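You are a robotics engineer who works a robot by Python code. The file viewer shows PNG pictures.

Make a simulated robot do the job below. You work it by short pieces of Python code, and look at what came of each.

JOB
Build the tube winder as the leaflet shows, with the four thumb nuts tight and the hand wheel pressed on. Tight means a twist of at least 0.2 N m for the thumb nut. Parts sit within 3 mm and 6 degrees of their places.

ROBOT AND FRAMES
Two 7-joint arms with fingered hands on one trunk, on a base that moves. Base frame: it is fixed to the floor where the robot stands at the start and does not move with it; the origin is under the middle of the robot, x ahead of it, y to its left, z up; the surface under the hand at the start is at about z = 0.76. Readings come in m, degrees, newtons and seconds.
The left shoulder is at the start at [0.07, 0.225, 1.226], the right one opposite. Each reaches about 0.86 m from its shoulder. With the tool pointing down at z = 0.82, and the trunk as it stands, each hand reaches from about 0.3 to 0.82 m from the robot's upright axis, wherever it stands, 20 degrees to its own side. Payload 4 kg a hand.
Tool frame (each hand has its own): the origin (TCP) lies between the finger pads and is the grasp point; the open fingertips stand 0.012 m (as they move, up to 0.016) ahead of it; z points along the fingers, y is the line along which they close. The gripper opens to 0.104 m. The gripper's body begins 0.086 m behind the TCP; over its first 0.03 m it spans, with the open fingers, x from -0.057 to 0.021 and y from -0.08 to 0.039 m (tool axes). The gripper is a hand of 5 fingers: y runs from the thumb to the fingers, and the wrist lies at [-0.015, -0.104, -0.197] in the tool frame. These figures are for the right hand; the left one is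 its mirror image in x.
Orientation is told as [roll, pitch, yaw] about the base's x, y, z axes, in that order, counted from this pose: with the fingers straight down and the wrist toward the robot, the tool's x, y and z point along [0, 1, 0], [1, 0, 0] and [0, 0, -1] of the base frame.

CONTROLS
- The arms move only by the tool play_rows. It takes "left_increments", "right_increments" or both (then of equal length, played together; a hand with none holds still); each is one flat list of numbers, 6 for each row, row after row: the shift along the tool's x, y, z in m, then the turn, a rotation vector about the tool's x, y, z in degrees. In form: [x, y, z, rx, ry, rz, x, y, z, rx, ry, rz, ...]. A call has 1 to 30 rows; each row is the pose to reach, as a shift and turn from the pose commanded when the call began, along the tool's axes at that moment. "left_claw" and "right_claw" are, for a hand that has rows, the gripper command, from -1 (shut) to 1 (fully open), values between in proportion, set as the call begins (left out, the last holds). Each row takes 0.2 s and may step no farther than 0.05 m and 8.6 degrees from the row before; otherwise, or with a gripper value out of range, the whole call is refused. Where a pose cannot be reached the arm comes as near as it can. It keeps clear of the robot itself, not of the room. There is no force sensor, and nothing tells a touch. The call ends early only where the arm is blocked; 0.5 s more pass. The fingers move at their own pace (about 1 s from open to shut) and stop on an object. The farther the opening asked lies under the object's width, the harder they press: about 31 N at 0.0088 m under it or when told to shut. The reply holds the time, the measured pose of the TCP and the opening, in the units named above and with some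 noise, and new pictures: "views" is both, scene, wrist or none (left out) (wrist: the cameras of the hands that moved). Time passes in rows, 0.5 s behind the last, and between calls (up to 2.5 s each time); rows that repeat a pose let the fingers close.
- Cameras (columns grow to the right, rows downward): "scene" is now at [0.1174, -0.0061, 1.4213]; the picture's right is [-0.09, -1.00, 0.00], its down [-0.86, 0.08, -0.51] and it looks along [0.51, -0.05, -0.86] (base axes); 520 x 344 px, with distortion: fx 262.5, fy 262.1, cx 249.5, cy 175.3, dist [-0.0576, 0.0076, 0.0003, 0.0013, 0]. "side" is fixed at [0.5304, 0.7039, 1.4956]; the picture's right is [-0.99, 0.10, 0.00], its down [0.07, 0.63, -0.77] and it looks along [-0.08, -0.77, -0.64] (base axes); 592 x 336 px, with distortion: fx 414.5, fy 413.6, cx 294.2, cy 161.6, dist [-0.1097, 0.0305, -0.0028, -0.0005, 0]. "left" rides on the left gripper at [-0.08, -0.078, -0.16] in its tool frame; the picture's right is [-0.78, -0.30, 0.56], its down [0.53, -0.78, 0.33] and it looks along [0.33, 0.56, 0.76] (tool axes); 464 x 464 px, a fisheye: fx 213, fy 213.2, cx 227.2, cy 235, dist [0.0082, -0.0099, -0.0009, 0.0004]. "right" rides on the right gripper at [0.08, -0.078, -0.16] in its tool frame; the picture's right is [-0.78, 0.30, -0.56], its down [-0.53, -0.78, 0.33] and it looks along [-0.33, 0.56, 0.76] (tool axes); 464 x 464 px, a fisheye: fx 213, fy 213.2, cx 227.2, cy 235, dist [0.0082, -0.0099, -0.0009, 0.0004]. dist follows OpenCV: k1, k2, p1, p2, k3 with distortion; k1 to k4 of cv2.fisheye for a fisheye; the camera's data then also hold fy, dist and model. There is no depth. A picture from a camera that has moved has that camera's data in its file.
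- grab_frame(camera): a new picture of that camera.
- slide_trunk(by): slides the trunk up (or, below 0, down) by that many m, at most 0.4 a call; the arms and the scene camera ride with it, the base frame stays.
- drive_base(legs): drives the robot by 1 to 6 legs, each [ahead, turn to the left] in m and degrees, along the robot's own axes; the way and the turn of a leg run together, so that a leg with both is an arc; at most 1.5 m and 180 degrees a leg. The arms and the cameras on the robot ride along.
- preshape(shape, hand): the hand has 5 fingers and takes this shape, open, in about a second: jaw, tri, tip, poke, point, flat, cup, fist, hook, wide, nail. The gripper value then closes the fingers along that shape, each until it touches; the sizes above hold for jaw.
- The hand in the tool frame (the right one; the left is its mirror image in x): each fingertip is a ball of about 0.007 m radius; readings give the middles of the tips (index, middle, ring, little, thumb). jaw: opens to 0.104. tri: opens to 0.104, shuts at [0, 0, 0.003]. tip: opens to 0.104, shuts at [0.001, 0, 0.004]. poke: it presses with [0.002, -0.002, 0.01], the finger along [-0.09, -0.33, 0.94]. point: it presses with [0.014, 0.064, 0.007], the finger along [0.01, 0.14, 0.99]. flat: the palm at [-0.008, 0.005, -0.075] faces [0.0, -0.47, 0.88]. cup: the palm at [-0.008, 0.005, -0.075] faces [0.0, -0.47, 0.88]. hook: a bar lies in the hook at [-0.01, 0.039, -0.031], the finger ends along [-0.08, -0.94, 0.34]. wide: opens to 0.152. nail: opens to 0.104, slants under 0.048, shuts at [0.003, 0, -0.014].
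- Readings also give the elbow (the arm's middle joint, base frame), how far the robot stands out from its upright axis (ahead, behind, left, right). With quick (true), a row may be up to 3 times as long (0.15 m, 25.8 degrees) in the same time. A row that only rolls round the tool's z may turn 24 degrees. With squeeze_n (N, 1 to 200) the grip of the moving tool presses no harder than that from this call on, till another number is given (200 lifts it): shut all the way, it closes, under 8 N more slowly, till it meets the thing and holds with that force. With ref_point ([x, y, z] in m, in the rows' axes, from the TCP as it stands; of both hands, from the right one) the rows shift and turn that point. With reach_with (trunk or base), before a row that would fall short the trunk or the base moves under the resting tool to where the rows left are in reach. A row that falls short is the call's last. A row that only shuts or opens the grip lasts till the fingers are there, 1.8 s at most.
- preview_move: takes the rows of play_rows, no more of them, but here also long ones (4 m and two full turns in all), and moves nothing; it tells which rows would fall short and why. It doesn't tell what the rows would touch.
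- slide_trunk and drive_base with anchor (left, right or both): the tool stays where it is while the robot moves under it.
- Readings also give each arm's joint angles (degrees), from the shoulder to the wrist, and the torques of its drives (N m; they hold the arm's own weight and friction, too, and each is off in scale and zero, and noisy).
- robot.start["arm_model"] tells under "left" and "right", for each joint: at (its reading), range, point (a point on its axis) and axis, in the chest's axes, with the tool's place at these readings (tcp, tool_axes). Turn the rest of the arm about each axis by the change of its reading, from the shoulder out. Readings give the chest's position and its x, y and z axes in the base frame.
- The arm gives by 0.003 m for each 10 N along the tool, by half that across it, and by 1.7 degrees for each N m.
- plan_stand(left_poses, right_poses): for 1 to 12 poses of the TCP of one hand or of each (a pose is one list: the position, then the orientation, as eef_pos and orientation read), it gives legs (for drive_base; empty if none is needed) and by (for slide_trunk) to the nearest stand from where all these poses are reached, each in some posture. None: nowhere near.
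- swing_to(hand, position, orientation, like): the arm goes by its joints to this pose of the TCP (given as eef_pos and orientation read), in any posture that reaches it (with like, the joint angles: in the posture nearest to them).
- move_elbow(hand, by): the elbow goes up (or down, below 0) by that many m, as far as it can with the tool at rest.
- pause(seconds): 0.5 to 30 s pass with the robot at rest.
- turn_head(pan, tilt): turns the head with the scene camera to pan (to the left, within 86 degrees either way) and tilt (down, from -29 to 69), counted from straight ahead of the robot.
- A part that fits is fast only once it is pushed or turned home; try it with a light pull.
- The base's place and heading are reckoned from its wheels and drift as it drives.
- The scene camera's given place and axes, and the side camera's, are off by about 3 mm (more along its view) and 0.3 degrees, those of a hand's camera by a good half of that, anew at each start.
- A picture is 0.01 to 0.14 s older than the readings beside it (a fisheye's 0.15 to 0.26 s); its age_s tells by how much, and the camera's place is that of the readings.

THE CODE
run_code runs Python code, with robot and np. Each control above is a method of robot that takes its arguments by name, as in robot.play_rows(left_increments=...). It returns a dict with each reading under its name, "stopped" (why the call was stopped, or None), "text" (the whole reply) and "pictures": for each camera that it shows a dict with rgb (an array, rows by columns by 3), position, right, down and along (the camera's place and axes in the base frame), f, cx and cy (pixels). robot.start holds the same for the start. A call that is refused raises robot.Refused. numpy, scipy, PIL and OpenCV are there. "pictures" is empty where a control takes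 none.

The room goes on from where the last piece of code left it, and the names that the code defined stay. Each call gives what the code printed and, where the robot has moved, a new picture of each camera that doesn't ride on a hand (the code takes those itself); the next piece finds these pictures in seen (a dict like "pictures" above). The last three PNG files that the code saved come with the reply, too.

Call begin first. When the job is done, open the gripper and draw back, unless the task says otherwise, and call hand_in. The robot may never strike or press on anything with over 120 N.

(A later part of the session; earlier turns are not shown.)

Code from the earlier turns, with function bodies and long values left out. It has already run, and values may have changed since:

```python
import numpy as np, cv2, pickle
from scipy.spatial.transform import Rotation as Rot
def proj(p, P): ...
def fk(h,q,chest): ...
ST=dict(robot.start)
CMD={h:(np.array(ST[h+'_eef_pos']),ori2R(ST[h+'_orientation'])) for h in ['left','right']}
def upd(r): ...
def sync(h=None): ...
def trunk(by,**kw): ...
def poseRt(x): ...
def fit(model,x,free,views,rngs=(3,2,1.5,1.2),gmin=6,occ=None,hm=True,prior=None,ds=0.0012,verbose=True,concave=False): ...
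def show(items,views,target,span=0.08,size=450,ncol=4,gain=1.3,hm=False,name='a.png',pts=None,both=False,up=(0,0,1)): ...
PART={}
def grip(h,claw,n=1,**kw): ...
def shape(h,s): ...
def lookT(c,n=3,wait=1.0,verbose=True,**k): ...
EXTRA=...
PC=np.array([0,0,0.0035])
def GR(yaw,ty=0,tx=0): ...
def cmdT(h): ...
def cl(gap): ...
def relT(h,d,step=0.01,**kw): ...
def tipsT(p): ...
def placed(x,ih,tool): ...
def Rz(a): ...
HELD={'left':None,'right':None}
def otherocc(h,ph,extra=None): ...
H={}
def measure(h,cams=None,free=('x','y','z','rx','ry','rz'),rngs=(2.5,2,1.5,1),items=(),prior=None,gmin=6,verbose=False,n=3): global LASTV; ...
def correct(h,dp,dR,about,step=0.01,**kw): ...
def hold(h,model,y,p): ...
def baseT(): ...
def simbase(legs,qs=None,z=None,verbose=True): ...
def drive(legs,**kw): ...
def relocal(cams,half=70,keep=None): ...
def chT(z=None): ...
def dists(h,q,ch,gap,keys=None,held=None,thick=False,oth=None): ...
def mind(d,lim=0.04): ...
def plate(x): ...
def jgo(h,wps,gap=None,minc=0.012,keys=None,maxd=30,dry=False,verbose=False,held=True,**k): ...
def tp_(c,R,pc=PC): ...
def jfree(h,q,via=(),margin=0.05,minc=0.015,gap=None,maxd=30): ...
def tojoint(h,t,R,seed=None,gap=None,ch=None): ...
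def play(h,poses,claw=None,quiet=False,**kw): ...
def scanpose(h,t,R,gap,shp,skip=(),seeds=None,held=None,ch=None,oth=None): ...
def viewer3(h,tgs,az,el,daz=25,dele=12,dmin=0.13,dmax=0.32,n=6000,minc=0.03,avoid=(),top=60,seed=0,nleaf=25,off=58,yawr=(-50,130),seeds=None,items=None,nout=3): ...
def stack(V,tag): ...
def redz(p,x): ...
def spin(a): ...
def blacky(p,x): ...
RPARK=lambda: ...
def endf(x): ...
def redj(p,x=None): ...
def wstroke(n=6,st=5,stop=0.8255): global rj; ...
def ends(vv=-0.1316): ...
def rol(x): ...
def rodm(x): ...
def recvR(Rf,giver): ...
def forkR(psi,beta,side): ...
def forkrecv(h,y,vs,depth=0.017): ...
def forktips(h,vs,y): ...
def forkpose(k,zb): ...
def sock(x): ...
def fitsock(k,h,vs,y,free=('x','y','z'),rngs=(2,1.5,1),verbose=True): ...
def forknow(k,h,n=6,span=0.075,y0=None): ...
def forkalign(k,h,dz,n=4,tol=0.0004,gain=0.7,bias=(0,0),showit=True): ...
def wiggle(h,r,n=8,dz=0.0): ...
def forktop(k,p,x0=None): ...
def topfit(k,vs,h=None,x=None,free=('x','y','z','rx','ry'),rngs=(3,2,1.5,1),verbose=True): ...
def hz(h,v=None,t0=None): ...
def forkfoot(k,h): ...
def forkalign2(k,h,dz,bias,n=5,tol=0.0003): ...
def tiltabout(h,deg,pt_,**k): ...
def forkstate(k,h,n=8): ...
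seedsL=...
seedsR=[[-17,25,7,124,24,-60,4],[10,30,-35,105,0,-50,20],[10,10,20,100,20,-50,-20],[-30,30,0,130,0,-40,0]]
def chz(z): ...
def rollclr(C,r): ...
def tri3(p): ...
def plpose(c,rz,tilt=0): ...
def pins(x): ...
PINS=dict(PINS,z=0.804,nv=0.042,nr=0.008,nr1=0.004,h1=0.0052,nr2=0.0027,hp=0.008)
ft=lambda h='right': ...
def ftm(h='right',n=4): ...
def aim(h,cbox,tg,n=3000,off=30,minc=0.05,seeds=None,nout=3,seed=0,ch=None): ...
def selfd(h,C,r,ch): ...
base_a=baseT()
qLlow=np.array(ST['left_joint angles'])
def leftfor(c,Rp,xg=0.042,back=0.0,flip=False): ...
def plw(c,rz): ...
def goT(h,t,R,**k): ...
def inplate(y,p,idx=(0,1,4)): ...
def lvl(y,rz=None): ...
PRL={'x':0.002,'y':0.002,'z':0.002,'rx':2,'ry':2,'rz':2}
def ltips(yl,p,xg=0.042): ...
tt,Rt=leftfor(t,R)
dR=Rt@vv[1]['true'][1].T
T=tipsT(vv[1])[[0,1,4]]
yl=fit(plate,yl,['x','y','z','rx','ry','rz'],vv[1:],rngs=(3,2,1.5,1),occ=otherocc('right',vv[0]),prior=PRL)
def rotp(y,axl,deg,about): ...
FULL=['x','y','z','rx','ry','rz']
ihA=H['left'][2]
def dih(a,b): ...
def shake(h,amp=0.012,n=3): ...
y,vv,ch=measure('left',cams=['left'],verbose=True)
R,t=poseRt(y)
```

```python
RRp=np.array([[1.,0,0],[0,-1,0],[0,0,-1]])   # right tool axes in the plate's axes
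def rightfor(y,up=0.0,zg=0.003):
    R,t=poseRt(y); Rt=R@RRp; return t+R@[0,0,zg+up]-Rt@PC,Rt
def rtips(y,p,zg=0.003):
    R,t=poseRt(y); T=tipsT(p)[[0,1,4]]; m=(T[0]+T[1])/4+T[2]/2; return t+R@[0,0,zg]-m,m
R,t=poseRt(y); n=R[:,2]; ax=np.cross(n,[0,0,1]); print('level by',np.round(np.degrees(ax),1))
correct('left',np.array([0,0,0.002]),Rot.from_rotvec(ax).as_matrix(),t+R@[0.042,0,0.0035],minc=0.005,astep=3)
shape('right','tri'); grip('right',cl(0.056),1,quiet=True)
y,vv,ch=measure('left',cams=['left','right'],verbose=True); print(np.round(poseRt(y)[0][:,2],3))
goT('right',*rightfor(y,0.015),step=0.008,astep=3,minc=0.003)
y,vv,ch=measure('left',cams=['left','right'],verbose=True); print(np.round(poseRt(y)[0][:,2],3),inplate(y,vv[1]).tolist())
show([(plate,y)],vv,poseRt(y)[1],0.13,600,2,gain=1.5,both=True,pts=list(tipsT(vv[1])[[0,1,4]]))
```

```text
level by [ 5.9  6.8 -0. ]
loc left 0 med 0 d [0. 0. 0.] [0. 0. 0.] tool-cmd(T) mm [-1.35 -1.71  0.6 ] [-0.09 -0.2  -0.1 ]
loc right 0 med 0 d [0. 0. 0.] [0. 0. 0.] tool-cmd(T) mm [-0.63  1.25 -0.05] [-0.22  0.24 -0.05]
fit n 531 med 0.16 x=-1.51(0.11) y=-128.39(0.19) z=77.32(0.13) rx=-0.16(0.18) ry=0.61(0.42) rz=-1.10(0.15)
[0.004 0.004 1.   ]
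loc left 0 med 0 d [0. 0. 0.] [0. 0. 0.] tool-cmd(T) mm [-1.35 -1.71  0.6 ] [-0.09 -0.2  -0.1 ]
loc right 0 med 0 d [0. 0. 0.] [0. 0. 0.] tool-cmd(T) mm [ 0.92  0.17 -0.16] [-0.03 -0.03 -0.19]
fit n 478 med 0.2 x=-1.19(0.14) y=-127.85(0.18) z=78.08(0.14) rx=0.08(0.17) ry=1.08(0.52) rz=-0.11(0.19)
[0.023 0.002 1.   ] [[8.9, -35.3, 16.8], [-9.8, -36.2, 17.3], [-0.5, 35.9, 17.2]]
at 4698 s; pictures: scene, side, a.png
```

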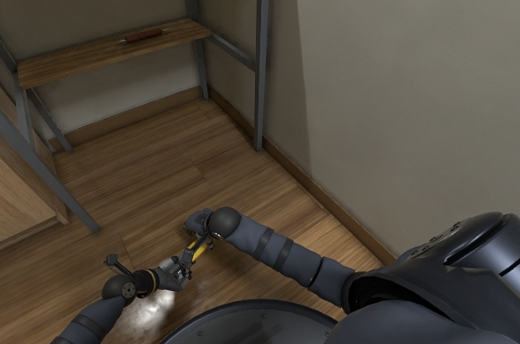

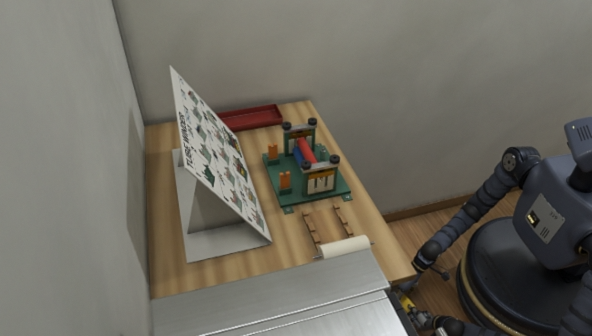

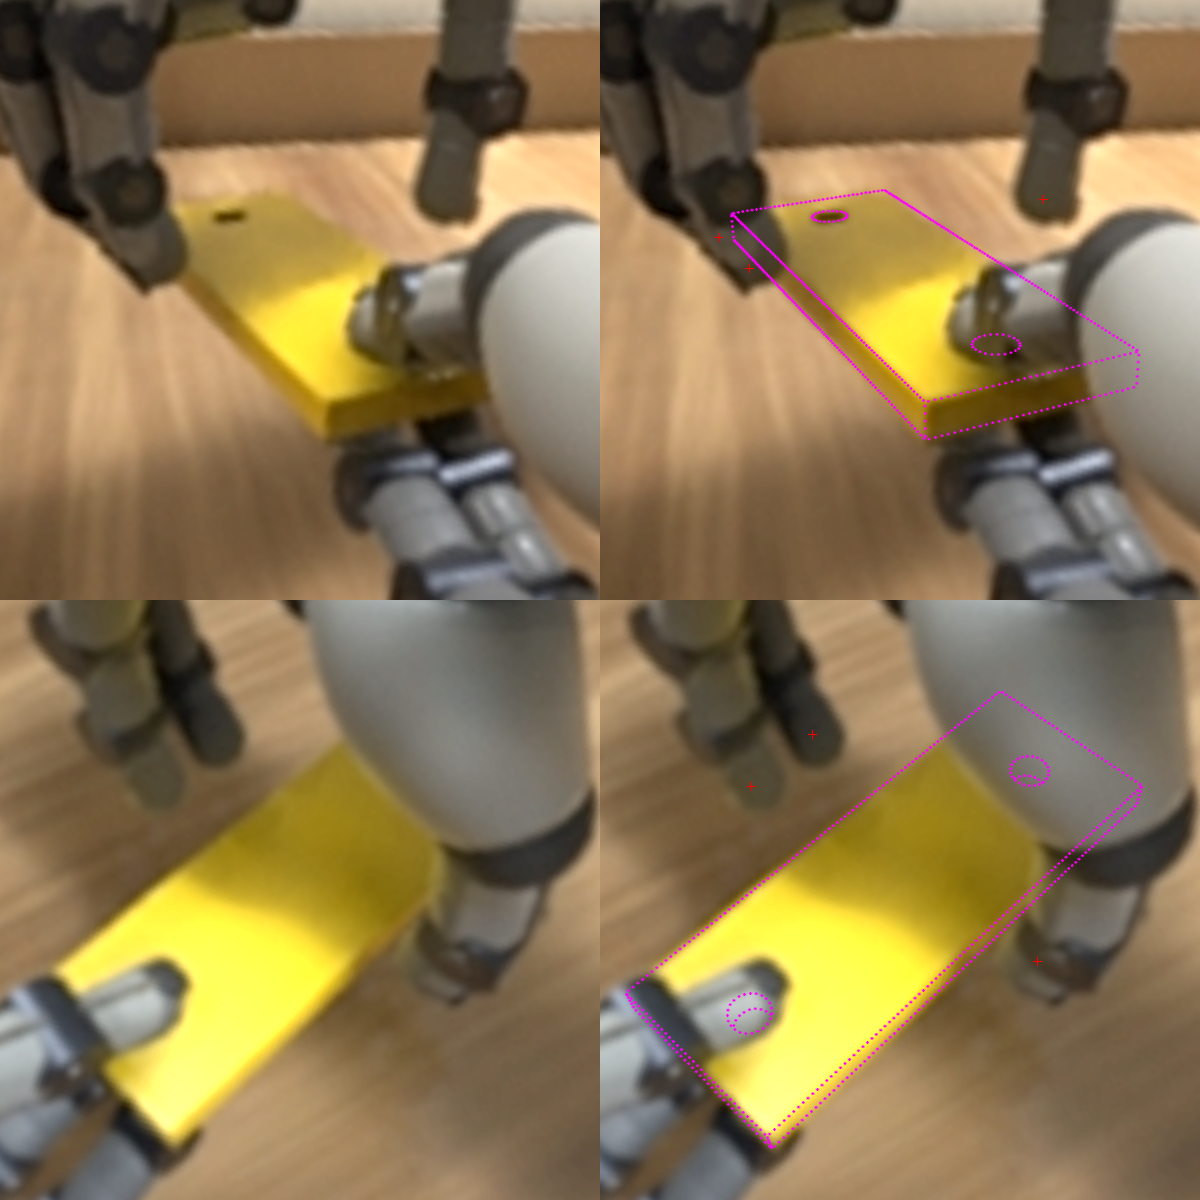

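```python
def rtake(y,vv,N=8,zg=0.003):
    d,m=rtips(y,vv[1],zg); relT('right',d,step=0.005,minc=-0.001,quiet=True)
    grip('right',cl(0.049),1,quiet=True)
    for i in range(3):
        y,vv,ch=measure('left',cams=['left','right']); d,m=rtips(y,vv[1],zg); print('tips',inplate(y,vv[1]).tolist(),'miss',np.round(d*1000,1))
        if np.abs(d).max()<0.0009 or i==2: break
        relT('right',d*0.7,step=0.005,minc=-0.001,quiet=True)
    return y,vv
y,vv=rtake(y,vv)
grip('right',-1,2,squeeze_n=8,quiet=True); print(ST['right_finger_gap'],ft())
y,vv,ch=measure('left',cams=['left','right']); print(round(ch*1000,1),inplate(y,vv[1]).tolist(),ft())
show([(plate,y)],vv,poseRt(y)[1],0.11,600,2,gain=1.7,both=True,pts=list(tipsT(vv[1])[[0,1,4]]))
```

```text
tips [[9.5, -30.7, 3.7], [-8.6, -30.2, 2.9], [0.1, 31.6, 4.7]] miss [ 0.6 -0.1 -1. ]
tips [[9.9, -31.7, 2.0], [-8.2, -31.3, 1.2], [0.4, 30.6, 3.3]] miss [-0.3 -0.7  0.6]
0.0378 [[8.5, 26.3, 3.8], [-8.7, 25.9, 4.2], [-0.4, -26.6, 3.1]]
0.9 [[9.7, -27.8, 1.8], [-7.5, -27.6, 1.3], [-0.0, 25.0, 2.6]] [[8.5, 26.3, 3.8], [-8.7, 25.9, 4.2], [-0.4, -26.6, 3.1]]
at 4705 s; pictures: scene, side, a.png
```

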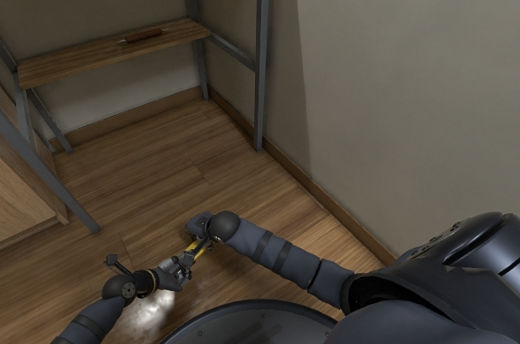

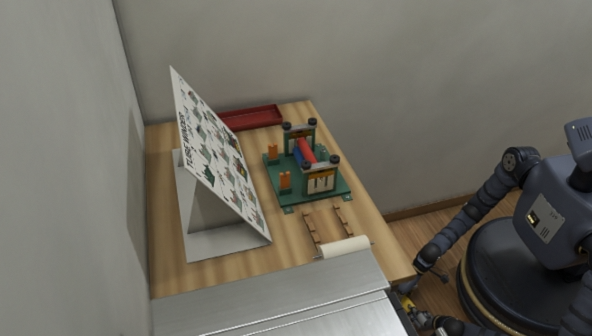

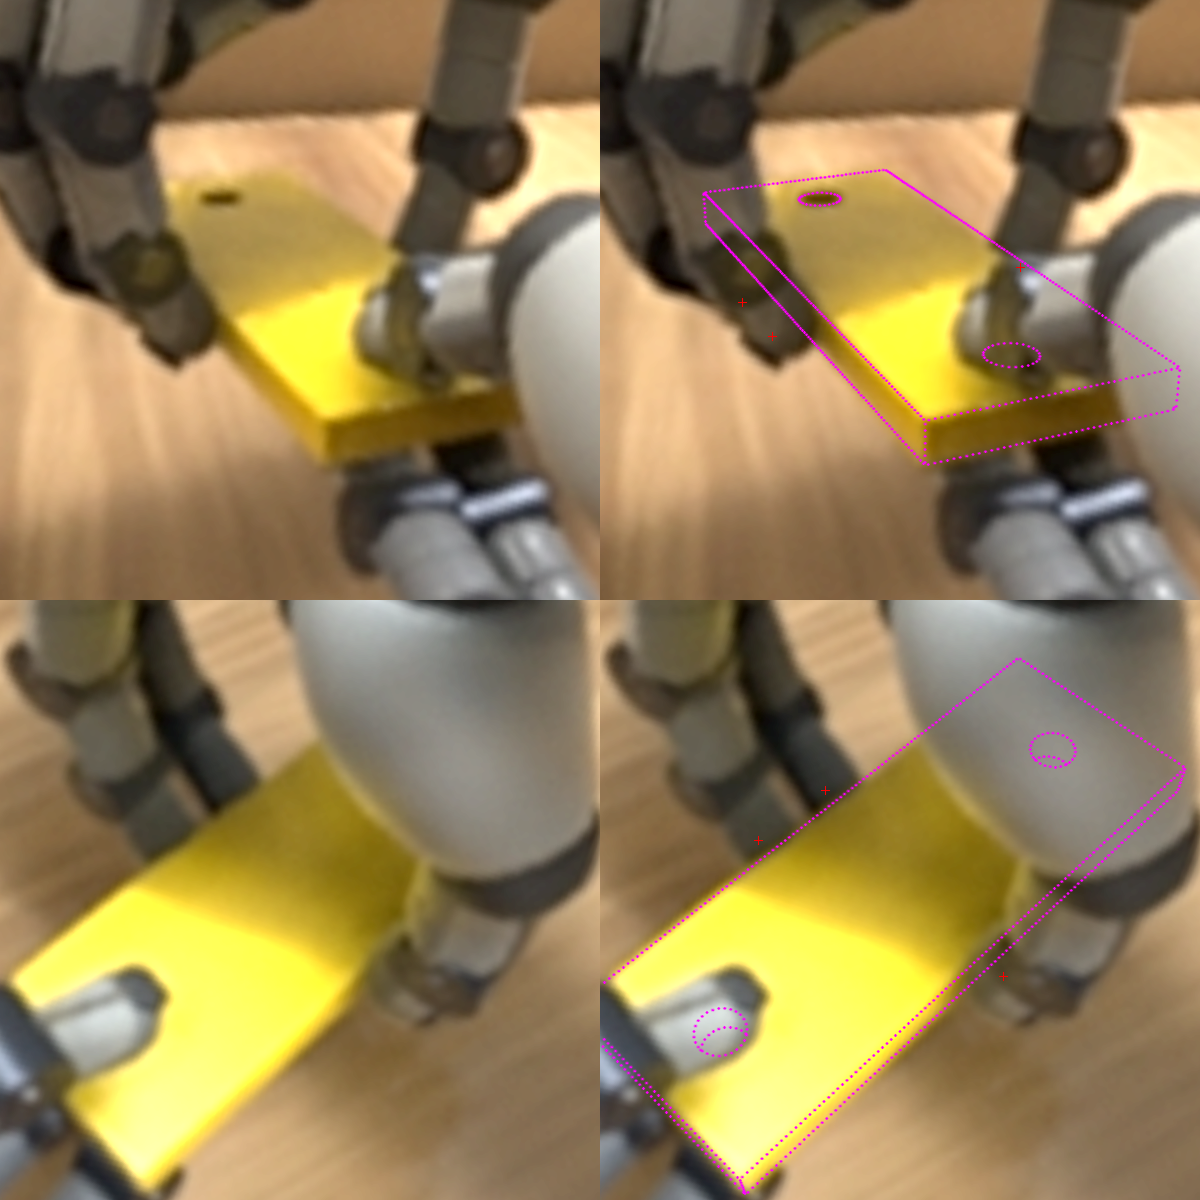

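```python
hold('right',plate,y,vv[1]); grip('left',cl(0.026),2,quiet=True); H['left']=None; HELD['left']=None
y,vv,ch=measure('right',cams=['right','left']); ihA=H['right'][2]; print('after release',round(ch*1000,1),inplate(y,vv[0]).tolist(),ft())
R,t=poseRt(y); relT('left',R[:,0]*0.05,step=0.008,minc=0.003,quiet=True)
relT('right',[0,0,-0.055],step=0.008,minc=0.003,quiet=True)
def rep_(tag):
    global y,vv
    y,vv,ch=measure('right',cams=['right','left']); print(tag,dih(ihA,H['right'][2]),inplate(y,vv[0]).tolist(),ST['right_finger_gap'],ft())
rep_('down')
upd(robot.pause(seconds=25)); rep_('wait')
shake('right',0.02); rep_('shake')
t0_,R0_=cmdT('right')
for i in range(2):
    jgo('right',[(t0_+[0.02,-0.12,0.02],Rz(-15)@R0_)],gap=0.042,minc=0.004); jgo('right',[(t0_,R0_)],gap=0.042,minc=0.004)
rep_('swings')
show([(plate,y)],vv,poseRt(y)[1],0.13,600,2,gain=1.7,both=True,pts=list(tipsT(vv[0])[[0,1,4]]))
```

```text
after release 0.3 [[9.6, -28.1, 1.7], [-7.6, -28.0, 1.1], [-0.1, 24.7, 2.6]] [[8.5, 26.3, 3.8], [-8.7, 25.9, 4.2], [-0.4, -26.6, 3.1]]
down (array([-0.5,  1.3,  3.2]), array([-0.7,  0.6, -0.2])) [[10.0, -26.9, 4.4], [-6.3, -25.9, 3.3], [0.5, 25.9, 6.0]] 0.0377 [[8.5, 26.3, 3.8], [-7.8, 25.2, 5.0], [-0.4, -26.6, 3.1]]
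wait (array([-0.4,  1.1,  3.6]), array([-0.7,  0.4,  0.2])) [[9.8, -26.2, 4.3], [-7.0, -26.5, 4.7], [0.3, 25.6, 6.5]] 0.0361 [[8.1, 25.4, 4.4], [-8.7, 25.4, 4.0], [-0.4, -26.6, 3.1]]
shake (array([-0.4,  0.6,  2.6]), array([-0.4,  0.4, -0.2])) [[9.5, -26.6, 3.5], [-7.3, -26.8, 3.9], [0.4, 25.3, 5.4]] 0.0364 [[8.1, 25.4, 4.4], [-8.7, 25.4, 4.0], [-0.4, -26.6, 3.1]]
path clearance mm {'floor': (18, 0), 'self': (11, 0), 'arm': (39, 0)}
  end q [ 11.  28. -35.  87.  10. -49.  33.] elbow [-0.367 -0.376  0.308] ik 0.0
right at [ 0.019 -0.248  0.049] [-0.2  0.3 -0.6] q [10.3, 26.9, -33.1, 87.3, 10.1, -49.3, 31.1] chest 0.5965 {}
path clearance mm {'floor': (18, 6)}
  end q [ 16.  23. -50.  85.   8. -47.  33.] elbow [-0.34  -0.347  0.301] ik 0.0
right at [-0.001 -0.128  0.029] [-0.2  0.3 14.4] q [14.9, 21.6, -48.5, 85.1, 7.1, -47.2, 31.3] chest 0.5962 {'floor': 18}
path clearance mm {'floor': (18, 0)}
  end q [ 13.  30. -39.  87.  11. -49.  37.] elbow [-0.36  -0.389  0.316] ik 0.0
right at [ 0.019 -0.248  0.049] [-0.2  0.3 -0.6] q [12.7, 29.9, -38.3, 87.5, 10.5, -48.8, 36.4] chest 0.5962 {}
path clearance mm {'floor': (18, 6)}
  end q [ 16.  22. -50.  85.   8. -47.  32.] elbow [-0.342 -0.345  0.3  ] ik 0.0
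right at [-0.001 -0.128  0.029] [-0.2  0.3 14.4] q [14.7, 21.3, -47.9, 85.2, 7.3, -47.7, 30.7] chest 0.5956 {'floor': 18}
swings (array([-0.3,  1.4,  4.4]), array([-0.7,  1.2,  0. ])) [[9.6, -25.9, 5.0], [-7.9, -25.4, 6.3], [1.7, 26.8, 6.5]] 0.0349 [[8.1, 25.4, 4.4], [-9.4, 24.6, 3.3], [1.0, -27.4, 3.9]]
at 4750 s; pictures: scene, side, a.png
```

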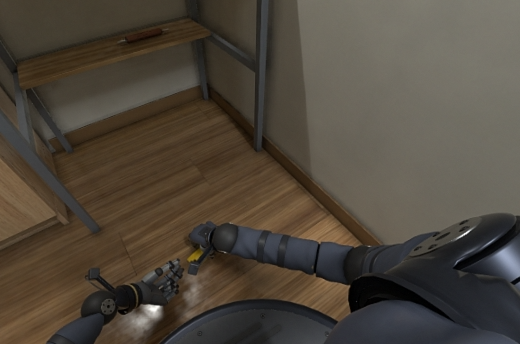

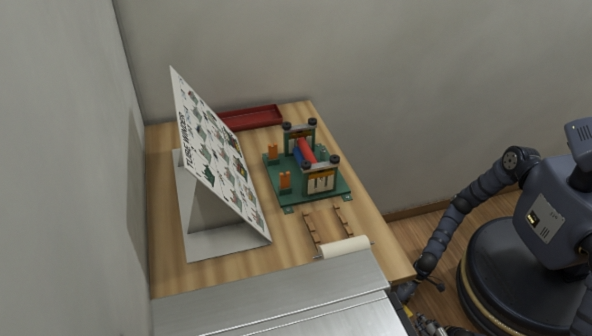

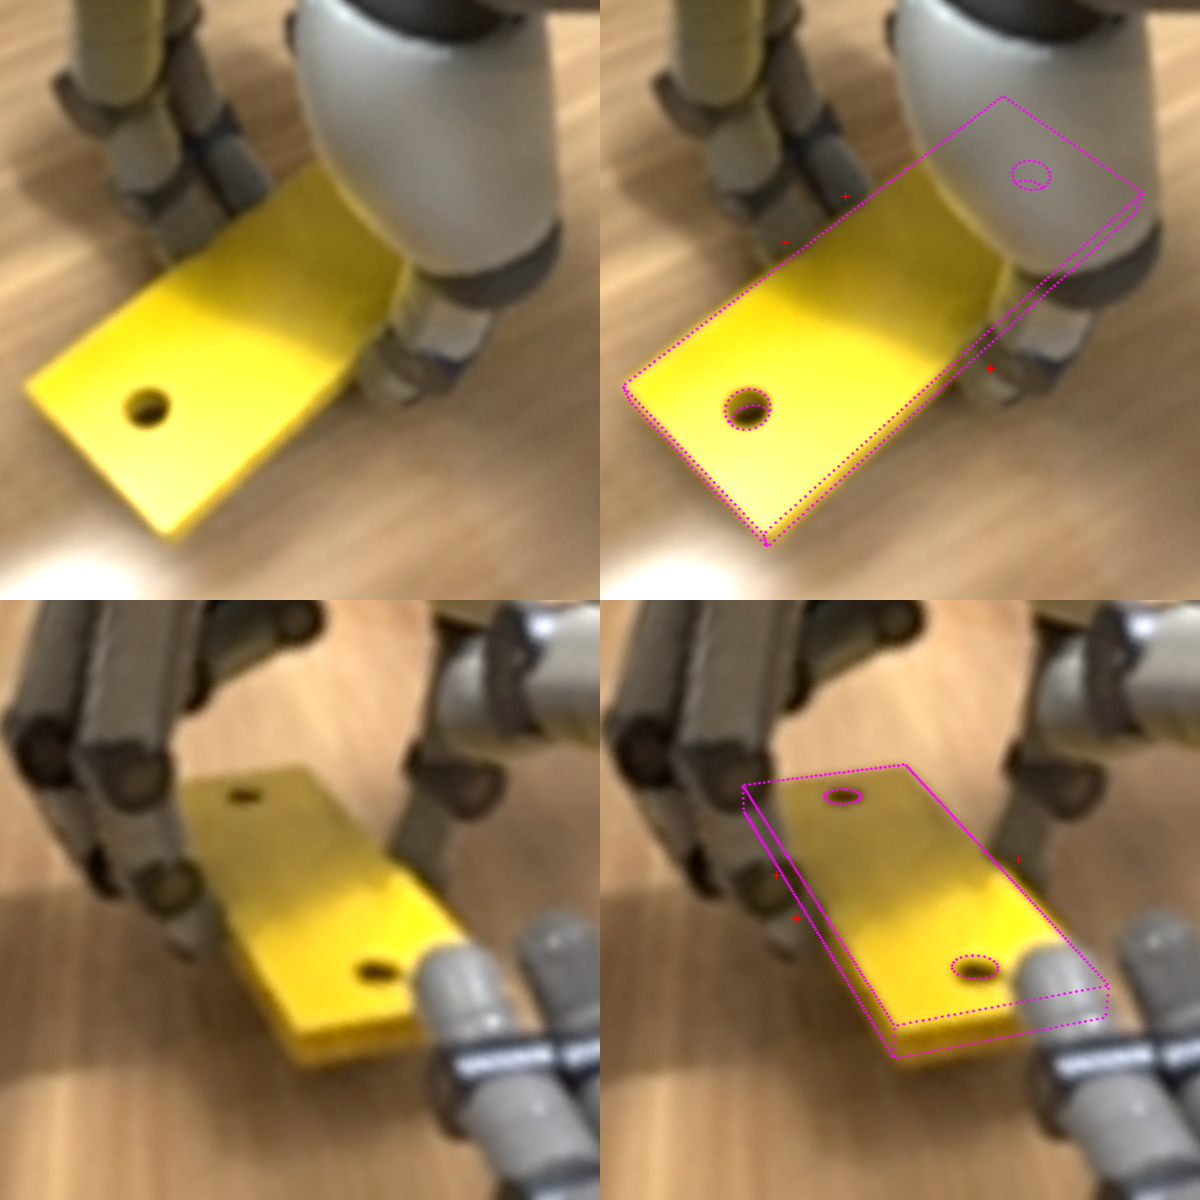

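```python
def own(h,tag=''):
    model,x,ih=H[h]; p=lookT(h,verbose=False); y=placed(x,ih,p['true'])
    y=fit(model,y,FULL,[p],rngs=(2.5,2,1.5,1,1),prior={'x':0.002,'y':0.002,'z':0.004,'rx':2,'ry':2,'rz':2},verbose=False)
    R,t=poseRt(y); w=proj(p,np.array([[0.056,-0.021,0.007],[0.056,0.021,0.007],[0.0,-0.021,0.007]])@R.T+t)
    hold(h,model,y,p); print(tag,'px',np.round(w,1).tolist(),'ih',np.round(H[h][2][0]*1000,1),'tips',inplate(y,p).tolist(),ST[h+'_finger_gap'])
    return y,p
own('right','ref'); own('right','ref')
for i in range(3):
    for k in range(2):
        jgo('right',[(t0_+[0.02,-0.12,0.02],Rz(-15)@R0_)],gap=0.042,minc=0.004); jgo('right',[(t0_,R0_)],gap=0.042,minc=0.004)
    upd(robot.pause(seconds=10)); y,p=own('right','>>> swings')
```

```text
ref px [[180.5, 225.4], [158.9, 264.2], [229.0, 257.0]] ih [-1.9 -1.3  7.6] tips [[10.3, -26.6, 3.0], [-7.2, -26.1, 3.6], [1.9, 26.0, 5.2]] 0.0347
ref px [[180.5, 225.4], [158.8, 264.2], [229.3, 257.0]] ih [-2.  -1.5  7. ] tips [[10.4, -26.8, 2.6], [-7.1, -26.3, 3.0], [1.8, 25.7, 4.5]] 0.0347
path clearance mm {'floor': (18, 0)}
  end q [ 13.  30. -39.  88.  10. -49.  37.] elbow [-0.36  -0.388  0.314] ik 0.0
right at [ 0.019 -0.248  0.049] [-0.2  0.3 -0.6] q [12.6, 29.6, -37.7, 87.5, 10.8, -49.3, 35.8] chest 0.5956 {}
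path clearance mm {'floor': (18, 6)}
  end q [ 16.  23. -51.  85.   7. -47.  34.] elbow [-0.338 -0.35   0.301] ik 0.0
right at [-0.001 -0.128  0.029] [-0.2  0.3 14.4] q [15.2, 21.9, -49.2, 85.2, 7.2, -47.1, 32.1] chest 0.5959 {'floor': 17}
path clearance mm {'floor': (17, 0)}
  end q [ 14.  31. -40.  88.  10. -49.  38.] elbow [-0.358 -0.392  0.317] ik 0.0
right at [ 0.019 -0.248  0.049] [-0.2  0.3 -0.6] q [13.1, 30.3, -39.1, 87.5, 10.6, -48.8, 37.2] chest 0.5959 {}
path clearance mm {'floor': (18, 6)}
  end q [ 16.  22. -50.  85.   7. -47.  33.] elbow [-0.34  -0.348  0.3  ] ik 0.0
right at [-0.001 -0.128  0.029] [-0.2  0.3 14.4] q [14.8, 21.6, -48.6, 85.1, 6.5, -47.1, 32.0] chest 0.5965 {'floor': 18}
>>> swings px [[180.3, 225.3], [158.5, 263.7], [229.1, 257.0]] ih [-1.7 -1.7  6.9] tips [[10.7, -26.0, 3.1], [-7.3, -26.5, 2.9], [0.9, 25.4, 4.6]] 0.035
path clearance mm {'floor': (18, 0)}
  end q [ 13.  30. -40.  87.  11. -49.  37.] elbow [-0.359 -0.389  0.317] ik 0.0
right at [ 0.019 -0.248  0.049] [-0.2  0.3 -0.6] q [13.1, 30.0, -38.6, 87.2, 10.9, -48.8, 36.6] chest 0.5964 {}
path clearance mm {'floor': (18, 6)}
  end q [ 16.  22. -50.  85.   8. -47.  33.] elbow [-0.341 -0.346  0.301] ik 0.0
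right at [-0.001 -0.128  0.029] [-0.2  0.3 14.4] q [14.8, 21.5, -48.3, 85.2, 7.1, -47.2, 31.0] chest 0.5969 {'floor': 19}
path clearance mm {'floor': (19, 0)}
  end q [ 13.  30. -39.  87.  11. -49.  37.] elbow [-0.36  -0.388  0.317] ik 0.0
right at [ 0.019 -0.248  0.049] [-0.2  0.3 -0.6] q [12.7, 29.8, -38.1, 87.5, 10.5, -48.8, 36.1] chest 0.5969 {}
path clearance mm {'floor': (18, 6)}
  end q [ 15.  22. -49.  85.   8. -47.  32.] elbow [-0.343 -0.344  0.3  ] ik 0.0
right at [-0.001 -0.128  0.029] [-0.2  0.3 14.4] q [14.5, 21.2, -47.9, 85.2, 6.6, -47.5, 31.0] chest 0.5967 {'floor': 18}
>>> swings px [[180.4, 224.9], [158.1, 262.6], [229.1, 257.1]] ih [-1.3 -1.9  6.5] tips [[10.5, -26.5, 2.9], [-7.2, -26.8, 2.8], [0.9, 24.9, 3.8]] 0.0372
path clearance mm {'floor': (19, 0), 'self': (40, 0), 'arm': (40, 0)}
  end q [ 13.  30. -39.  87.  11. -49.  37.] elbow [-0.361 -0.387  0.316] ik 0.0
right at [ 0.019 -0.248  0.049] [-0.2  0.3 -0.6] q [12.4, 29.6, -37.7, 87.5, 10.6, -48.9, 36.0] chest 0.5967 {}
path clearance mm {'floor': (18, 6)}
  end q [ 15.  22. -49.  85.   8. -47.  32.] elbow [-0.343 -0.344  0.3  ] ik 0.0
right at [-0.001 -0.128  0.029] [-0.2  0.3 14.4] q [14.5, 21.5, -47.7, 85.3, 7.6, -47.4, 30.4] chest 0.5969 {'floor': 19}
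path clearance mm {'floor': (19, 0)}
  end q [ 13.  30. -38.  87.  11. -49.  36.] elbow [-0.361 -0.386  0.316] ik 0.0
right at [ 0.019 -0.248  0.049] [-0.2  0.3 -0.6] q [12.2, 29.4, -37.4, 87.7, 10.1, -49.1, 36.1] chest 0.5969 {}
path clearance mm {'floor': (18, 6)}
  end q [ 15.  22. -49.  85.   8. -47.  32.] elbow [-0.344 -0.343  0.3  ] ik 0.0
right at [-0.001 -0.128  0.029] [-0.2  0.3 14.4] q [14.1, 21.0, -47.1, 85.2, 6.6, -47.4, 30.4] chest 0.5973 {'floor': 19}
>>> swings px [[181.2, 224.6], [158.7, 262.9], [229.7, 257.4]] ih [-1.4 -2.5  5.5] tips [[10.7, -27.5, 2.3], [-7.1, -27.4, 1.9], [1.0, 24.1, 2.7]] 0.0374
at 4798 s; pictures: scene, side
```

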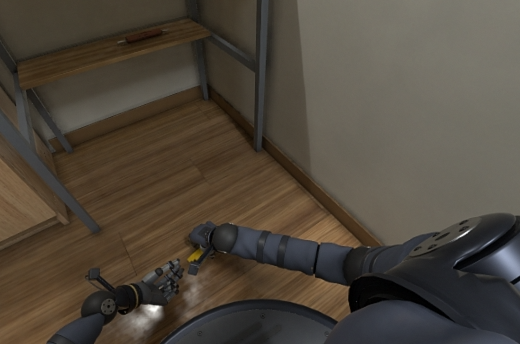

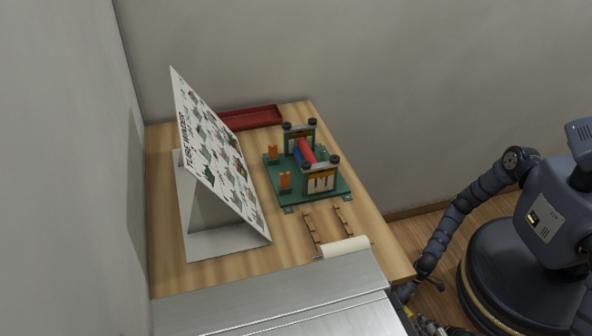

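```python
R,t=poseRt(y); relT('left',R[:,0]*0.03+[0,0,0.03],step=0.01,minc=0.003,quiet=True)
jfree('left',qLlow)
trunk(0.15); sync(); y,p=own('right','up1')
bu,bv,bphi=baseT(); zc=ST['chest position'][2]
cT=np.array([0.385+bu-base_a[0],-0.20+bv-base_a[1],0.93+zc-1.349]); print(cT)
jgo('right',[plpose(cT,90)],gap=0.042,step=0.03,astep=6,minc=0.02,maxd=15); y,p=own('right','travel')
print(mind(dists('right',np.array(ST['right_joint angles']),chT(),0.042,held=HELD['right']),0.08))
```

```text
path clearance mm {}
  dt 1.4 chest 0.5971 elbow mm 68 err [0.1 0.4 0.8] {}
  dt 1.3 chest 0.5965 elbow mm 26 err [ 0.4  0.4 -0.2] {}
left at [0.03  0.081 0.327] [ -0.1  -9.8 -25. ] q [27.3, 34.8, -35.1, 127.1, 25.8, -80.9, 31.6] chest 0.5967 {}
left pos [0.0196 0.0844 0.4765] ori [ -0.1  -9.8 -15.6] err mm [ 1.  -0.5 -0.6] deg [ 0.   0.  -0.2] gap 0.0265 q [27.1, 34.5, -35.0, 126.8, 25.6, -80.8, 31.2] elb [-0.2886, 0.3431, 0.5061] t 4807.7
right pos [ 0.0227 -0.1257  0.1801] ori [-0.3  0.1 24.2] err mm [0.7 0.6 1.1] deg [-0.1 -0.2  0.2] gap 0.0348 q [14.3, 21.3, -47.5, 85.1, 7.3, -47.0, 30.1] elb [-0.2796, -0.3954, 0.4454] t 4807.7
chest [-0.4685, -0.0763, 0.7454] [-0.242, 0.698]
up1 px [[179.8, 225.2], [157.6, 263.3], [228.8, 257.3]] ih [-1.  -2.5  6.2] tips [[10.3, -26.8, 3.0], [-6.9, -27.3, 2.2], [1.2, 24.5, 3.7]] 0.0348
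[-0.1098 -0.1553  0.3265]
path clearance mm {}
  end q [ -0.  32. -38. 130.   2. -77.  44.] elbow [-0.428 -0.394  0.46 ] ik 0.0
right at [-0.107 -0.154  0.333] [ 3.1 -0.   1.9] q [-0.6, 32.6, -38.0, 129.6, 2.7, -76.7, 44.1] chest 0.7449 {}
travel px [[180.6, 224.7], [158.7, 263.1], [229.2, 257.0]] ih [-1.3 -2.1  5.9] tips [[10.4, -26.4, 2.6], [-6.8, -26.9, 2.2], [-0.0, 24.6, 3.2]] 0.0375
{}
at 4814 s; pictures: scene, side
```

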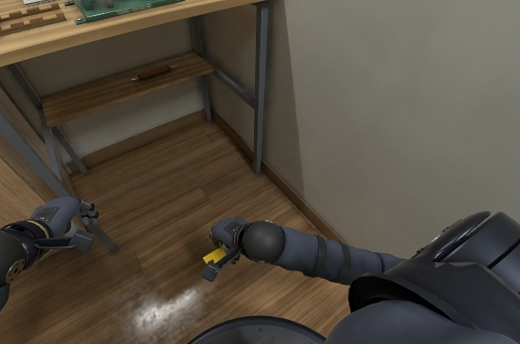

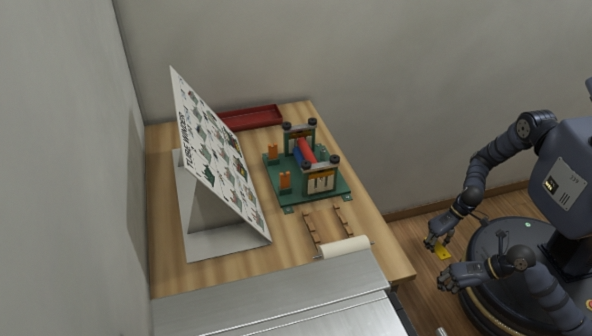

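```python
trunk(0.3); y,p=own('right','up2'); trunk(1.352-ST['chest position'][2]); sync(); y,p=own('right','up3')
r=upd(robot.turn_head(pan=0,tilt=58))
print(baseT(),base_a); simbase([[0.485,0]])
```

```text
left pos [0.0181 0.0863 0.776 ] ori [ -0.1  -9.8 -15.6] err mm [-1.5  1.9 -0.5] deg [0. 0. 0.] gap 0.0265 q [27.1, 34.4, -34.7, 126.9, 25.7, -81.0, 31.0] elb [-0.2858, 0.343, 0.8042] t 4817.9
right pos [-0.0788 -0.171   0.633 ] ori [ 3.4  0.1 11.5] err mm [-0.6 -0.9  0.2] deg [0.3 0.2 0.1] gap 0.0362 q [-0.9, 32.3, -37.6, 129.7, 2.8, -76.8, 43.7] elb [-0.3561, -0.4592, 0.7603] t 4817.9
chest [-0.4688, -0.0757, 1.0445] [-0.542, 0.398]
up2 px [[180.2, 225.1], [158.0, 263.7], [229.0, 257.4]] ih [-1.2 -2.5  6.2] tips [[10.0, -27.6, 2.9], [-6.8, -27.3, 2.0], [0.7, 26.1, 3.8]] 0.0362
left pos [0.0201 0.0856 1.0834] ori [ -0.1  -9.9 -15.6] err mm [ 0.5  1.2 -0.6] deg [-0.  -0.1 -0. ] gap 0.0265 q [27.3, 34.4, -34.6, 127.1, 26.0, -81.3, 31.0] elb [-0.286, 0.344, 1.1095] t 4823.2
right pos [-0.0771 -0.1702  0.9378] ori [ 3.4  0.1 11.5] err mm [ 1.1 -0.1 -2.5] deg [0.3 0.2 0.1] gap 0.0376 q [-0.8, 32.1, -37.5, 129.7, 2.9, -77.0, 43.5] elb [-0.3569, -0.4591, 1.0682] t 4823.2
chest [-0.4679, -0.0761, 1.3505] [-0.849, 0.091]
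up3 px [[180.3, 224.9], [158.2, 263.3], [229.1, 257.0]] ih [-1.2 -2.2  6. ] tips [[10.0, -27.2, 2.9], [-6.3, -26.9, 1.6], [0.5, 24.6, 3.0]] 0.0375
(np.float64(-0.4777484555387619), np.float64(0.004547329369142812), np.float64(-4.951607090932889)) (np.float64(0.017089150984775665), np.float64(-0.040184126789321754), np.float64(-4.751607090932889))
end [ 0.005 -0.037 -4.952] {'legs': 0.063, 'r_jig': 0.071}
at 4826 s; pictures: scene, side
```

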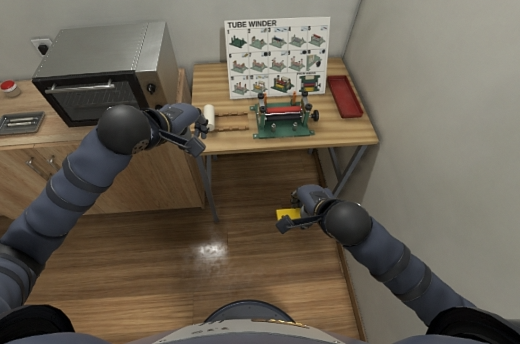

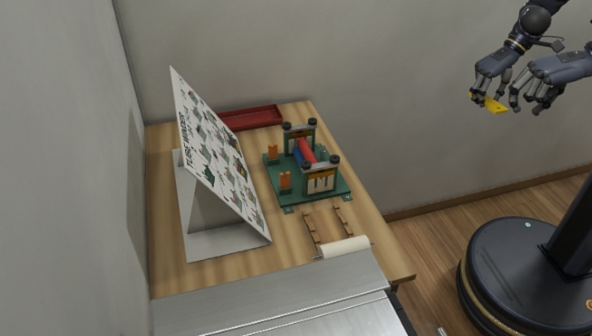

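```python
drive([[0.40,0]])
o=relocal(['right','left']); y,p=own('right','drive1'); print(baseT())
```

```text
stopped: None base [-0.08   -0.0356 -5.0516] []
loc right 138 med 0.056 d [ 0.01 -0.    0.03] [-0.  0. -0.] tool-cmd(T) mm [ 1.3   7.9  -0.29] [-0.09  0.15  0.31]
loc left 92 med 0.047 d [ 0.04 -0.02  0.05] [0.   0.01 0.  ] tool-cmd(T) mm [-1.31  8.15 -1.19] [-0.1  -0.02  0.15]
frame: yaw [9.2 9.3] shift [[ 2.6 -5.5 -1.1]
 [ 3.2 -6.3  0.9]] base [-0.0796 -0.03   -4.8498]
drive1 px [[180.5, 224.8], [158.3, 263.0], [229.1, 257.2]] ih [-1.2 -2.2  6.1] tips [[11.1, -26.6, 2.4], [-6.2, -27.6, 3.2], [0.4, 24.6, 3.1]] 0.0376
(np.float64(-0.07963230542482663), np.float64(-0.03000095918234839), np.float64(-4.749842024908435))
at 4831 s; pictures: scene, side
```

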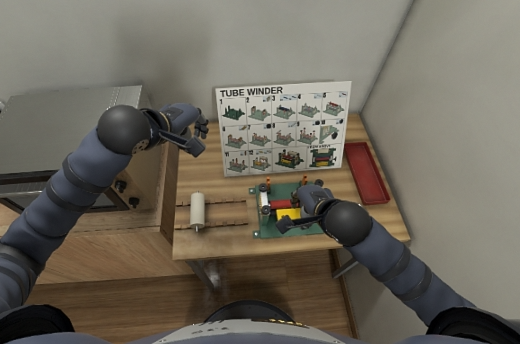

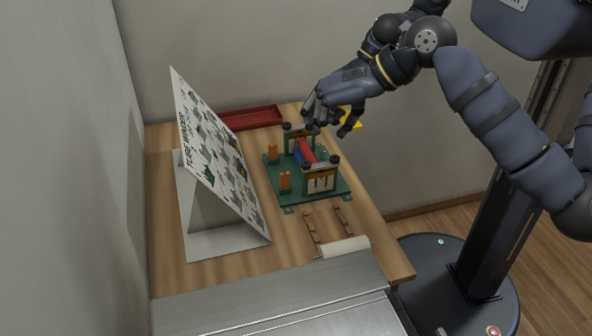

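```python
PINS=dict(PINS,x=0.3241,y=-0.1968,z=0.804,hp=0.0085)
xr=PART['paper'][1]; bu,bv,bphi=baseT()
for du in (0,0.04,0.08):
    ch=(np.array([bu+du,bv-du*0.083,1.349]),Rz(bphi)); print('base u',round(bu+du,3))
    for nm,h,(t,R),g in (('plate','right',plpose([0.324,-0.197,0.808],90,9),0.042),('pickR','right',tp_([xr['x'],xr['y'],0.795],GR(90,0,0)),0.056),('placeR','right',tp_([0.46,-0.1965,0.831],GR(0,0,0)),0.056),('placeL','left',tp_([0.46,-0.1965,0.831],GR(0,0,0)),0.056)):
        b=scanpose(h,t,R,g,'tri',seeds=(seedsR+[[30,20,-40,70,60,-50,-60]]) if h=='right' else seedsL,ch=ch,skip=('rolls',) if nm=='pickR' else ())
        print('  ',nm,b and (np.round(b[1]),b[2],b[3]))
```

```text
base u -0.08
   plate (array([-11.,  21., -30., 105., -13., -44.,  39.]), {'table': 39, 'jig': 15, 'black': -7}, 39)
   pickR (array([ 49.,  -8., -90.,  41.,  93., -40., -61.]), {'table': 27, 'self': 44}, 15)
   placeR (array([ 11.,   2., -17.,  85.,  -3., -58.,  14.]), {'jig': 35, 'black': 20, 'forkR': 31, 'self': 43}, 25)
   placeL (array([ 51., -11., -92.,  49.,  16., -63.,  88.]), {'jig': 35, 'black': 20, 'forkL': 32, 'forkR': 45, 'self': 38}, 12)
base u -0.04
   plate (array([-18.,  22., -30., 110., -18., -43.,  41.]), {'table': 39, 'jig': 15, 'black': -7}, 34)
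   pickR (array([ 41.,  -3., -79.,  55.,  71., -44., -50.]), {'table': 27, 'self': 42}, 20)
   placeR (array([  4.,   2., -16.,  93.,  -5., -59.,  13.]), {'jig': 35, 'black': 20, 'forkR': 31, 'self': 44}, 25)
   placeL (array([ 47.,  -7., -91.,  60.,  11., -70.,  91.]), {'jig': 35, 'black': 20, 'forkL': 32, 'forkR': 45, 'self': 41}, 16)
base u 0.0
   plate (array([-25.,  22., -29., 113., -23., -42.,  44.]), {'table': 39, 'jig': 15, 'black': -7}, 31)
   pickR (array([ 38.,   1., -81.,  65.,  63., -44., -41.]), {'table': 27}, 24)
   placeR (array([ -3.,   2., -16., 100.,  -7., -60.,  13.]), {'jig': 35, 'black': 20, 'forkR': 31, 'self': 45}, 25)
   placeL (array([ 44.,  -5., -91.,  69.,   7., -76.,  93.]), {'jig': 35, 'black': 20, 'forkL': 32, 'forkR': 45, 'self': 39}, 18)
at 4831 s; pictures: none, as the robot has not moved
```

```python
simbase([[0.07,0]]); drive([[0.07,0]])
o=relocal(['right','left']); y,p=own('right','drive2'); print(baseT())
for k in ('floor','skirt','legs','boxes'): EXTRA.pop(k,None)
pf=plpose([0.324,-0.197,0.808],90,10); ph=plpose([0.320,-0.197,0.83],90,10)
tg=[[0.322,-0.155,0.816],[0.322,-0.239,0.816],[0.303,-0.141,0.806]]
qV=tojoint('left',*fk('left',qs125[0],(np.array([base_a[0],base_a[1],1.3485]),Rz(base_a[2])))[:2],seed=qs125[0])
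qsV=viewer3('left',tg,115,16,daz=14,dele=8,dmin=0.13,dmax=0.26,avoid=[ph,pf],nleaf=25,off=55,n=20000,minc=0.025,seeds=[qs125[0],qs125[1]],nout=4)
```

```text
end [-0.01  -0.036 -4.75 ] {'legs': 0.075, 'r_jig': 0.071}
stopped: None base [-0.0109 -0.0378 -5.0498] []
loc right 127 med 0.055 d [0.05 0.02 0.07] [-0.    0.01 -0.  ] tool-cmd(T) mm [-1.98 -0.78 -0.65] [-0.11 -0.09  0.02]
loc left 90 med 0.038 d [-0.  0.  0.] [-0. -0. -0.] tool-cmd(T) mm [-1.36  0.   -0.82] [-0.2   0.06 -0.09]
frame: yaw [9.19 9.3 ] shift [[ 4.7 -4.7  0.7]
 [ 3.  -6.6  1. ]] base [-0.0119 -0.0378 -5.0457]
drive2 px [[180.5, 223.9], [157.7, 261.4], [228.9, 257.3]] ih [-0.2 -3.   4.9] tips [[10.6, -27.2, 1.8], [-7.6, -28.4, 2.4], [0.1, 23.9, 0.8]] 0.0379
(np.float64(-0.011862528925529251), np.float64(-0.03780425086242222), np.float64(-5.045713511304007))
left ik 0.0 [-13.  14. -33.  92. -47.  -2.  16.] {'jig': 20, 'rolls': 33}
292 candidates
viewer d 0.179 az 124 el 9 at [ 0.409 -0.048  0.806] [ 11. -49. -40.] [-17.   2. -21.  76. -12.  27.  -1.] {'table': 20, 'jig': 26, 'rolls': 21}
viewer d 0.19 az 125 el 18 at [ 0.404 -0.021  0.843] [ 48. -13. -61.] [-20.   7. -33. 100. -58. -21.   7.] {'jig': 22}
viewer d 0.192 az 115 el 21 at [ 0.427 -0.054  0.843] [  9. -49. -45.] [-16.   5. -19.  85. -36.  21.  26.] {'jig': 21}
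viewer d 0.193 az 123 el 18 at [ 0.395 -0.026  0.797] [ 30. -15. -57.] [ -9.  18. -44.  96. -37. -26.  17.] {'table': 22, 'jig': 24, 'rolls': 21, 'black': 36}
at 4836 s; pictures: scene, side
```

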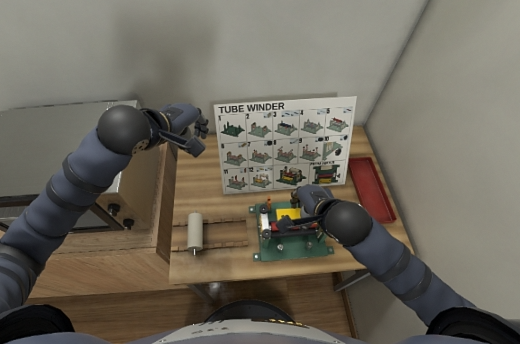

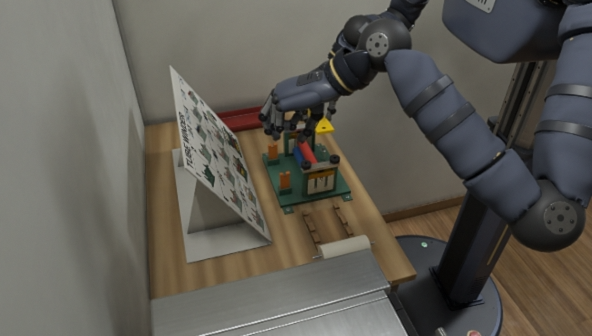

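```python
grip('left',cl(0.02),1,quiet=True)
jfree('left',qV)
y,p=own('right','before')
TILT=10
wps=[plpose([0.345,-0.196,0.905],90,4),plpose([0.316,-0.196,0.875],90,8),plpose([0.310,-0.196,0.842],90,TILT)]
jgo('right',wps,gap=0.042,step=0.02,astep=8,minc=0.01,maxd=12)
y,p=own('right','hover'); assert ST['right_finger_gap']>0.03
y,vv,ch=measure('right',verbose=True); print(round(ch*1000,2),np.round(H['right'][2][0]*1000,1),inplate(y,vv[0]).tolist())
show([(plate,y),(pins,PINS)],vv,[0.318,-0.19,0.825],0.15,700,2,gain=1.3,both=True)
```

```text
path clearance mm {'jig': (22, 15), 'rolls': (34, 15)}
left at [ 0.425 -0.037  0.825] [ 39.2 -25.5 -69. ] q [-13.1, 13.4, -32.0, 92.0, -43.5, -1.8, 11.3] chest 1.3505 {'jig': 22}
before px [[179.3, 225.6], [157.9, 263.5], [228.8, 257.2]] ih [-0.9 -3.   4.9] tips [[9.9, -27.4, 2.9], [-7.9, -27.6, 1.5], [0.6, 24.3, 1.1]] 0.0362
path clearance mm {'jig': (14, 5), 'black': (21, 6)}
  end q [-21.  32. -38. 119. -29. -46.  59.] elbow [-0.062 -0.423  1.078] ik 0.0
right at [ 0.312 -0.195  0.847] [  3.1 -12.3   1.4] q [-22.2, 30.9, -36.7, 118.8, -28.8, -45.6, 57.1] chest 1.3521 {'jig': 15, 'black': 21}
hover px [[179.4, 225.5], [157.9, 263.6], [228.8, 257.1]] ih [-1.  -2.7  5.2] tips [[9.9, -27.1, 3.0], [-7.8, -27.3, 1.5], [0.7, 24.6, 1.6]] 0.0363
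loc right 128 med 0.052 d [ 0.35 -0.95  0.67] [-0.02 -0.01  0.08] tool-cmd(T) mm [-0.   -1.22  0.94] [-0.13  0.08 -0.12]
loc left 8 med 0.046 d [ 0.48 -0.97 -0.25] [ 0.01  0.05 -0.04] tool-cmd(T) mm [ 1.   -0.49  0.06] [-0.03  0.03  0.28]
fit n 460 med 0.3 x=310.93(0.24) y=-198.08(0.11) z=843.37(0.12) rx=-1.44(0.14) ry=-1.94(0.28) rz=-0.25(0.31)
1.18 [-1.8 -2.   4.6] [[10.6, -26.5, 1.8], [-7.1, -26.6, -0.1], [1.5, 25.2, 1.9]]
at 4847 s; pictures: scene, side, a.png
```

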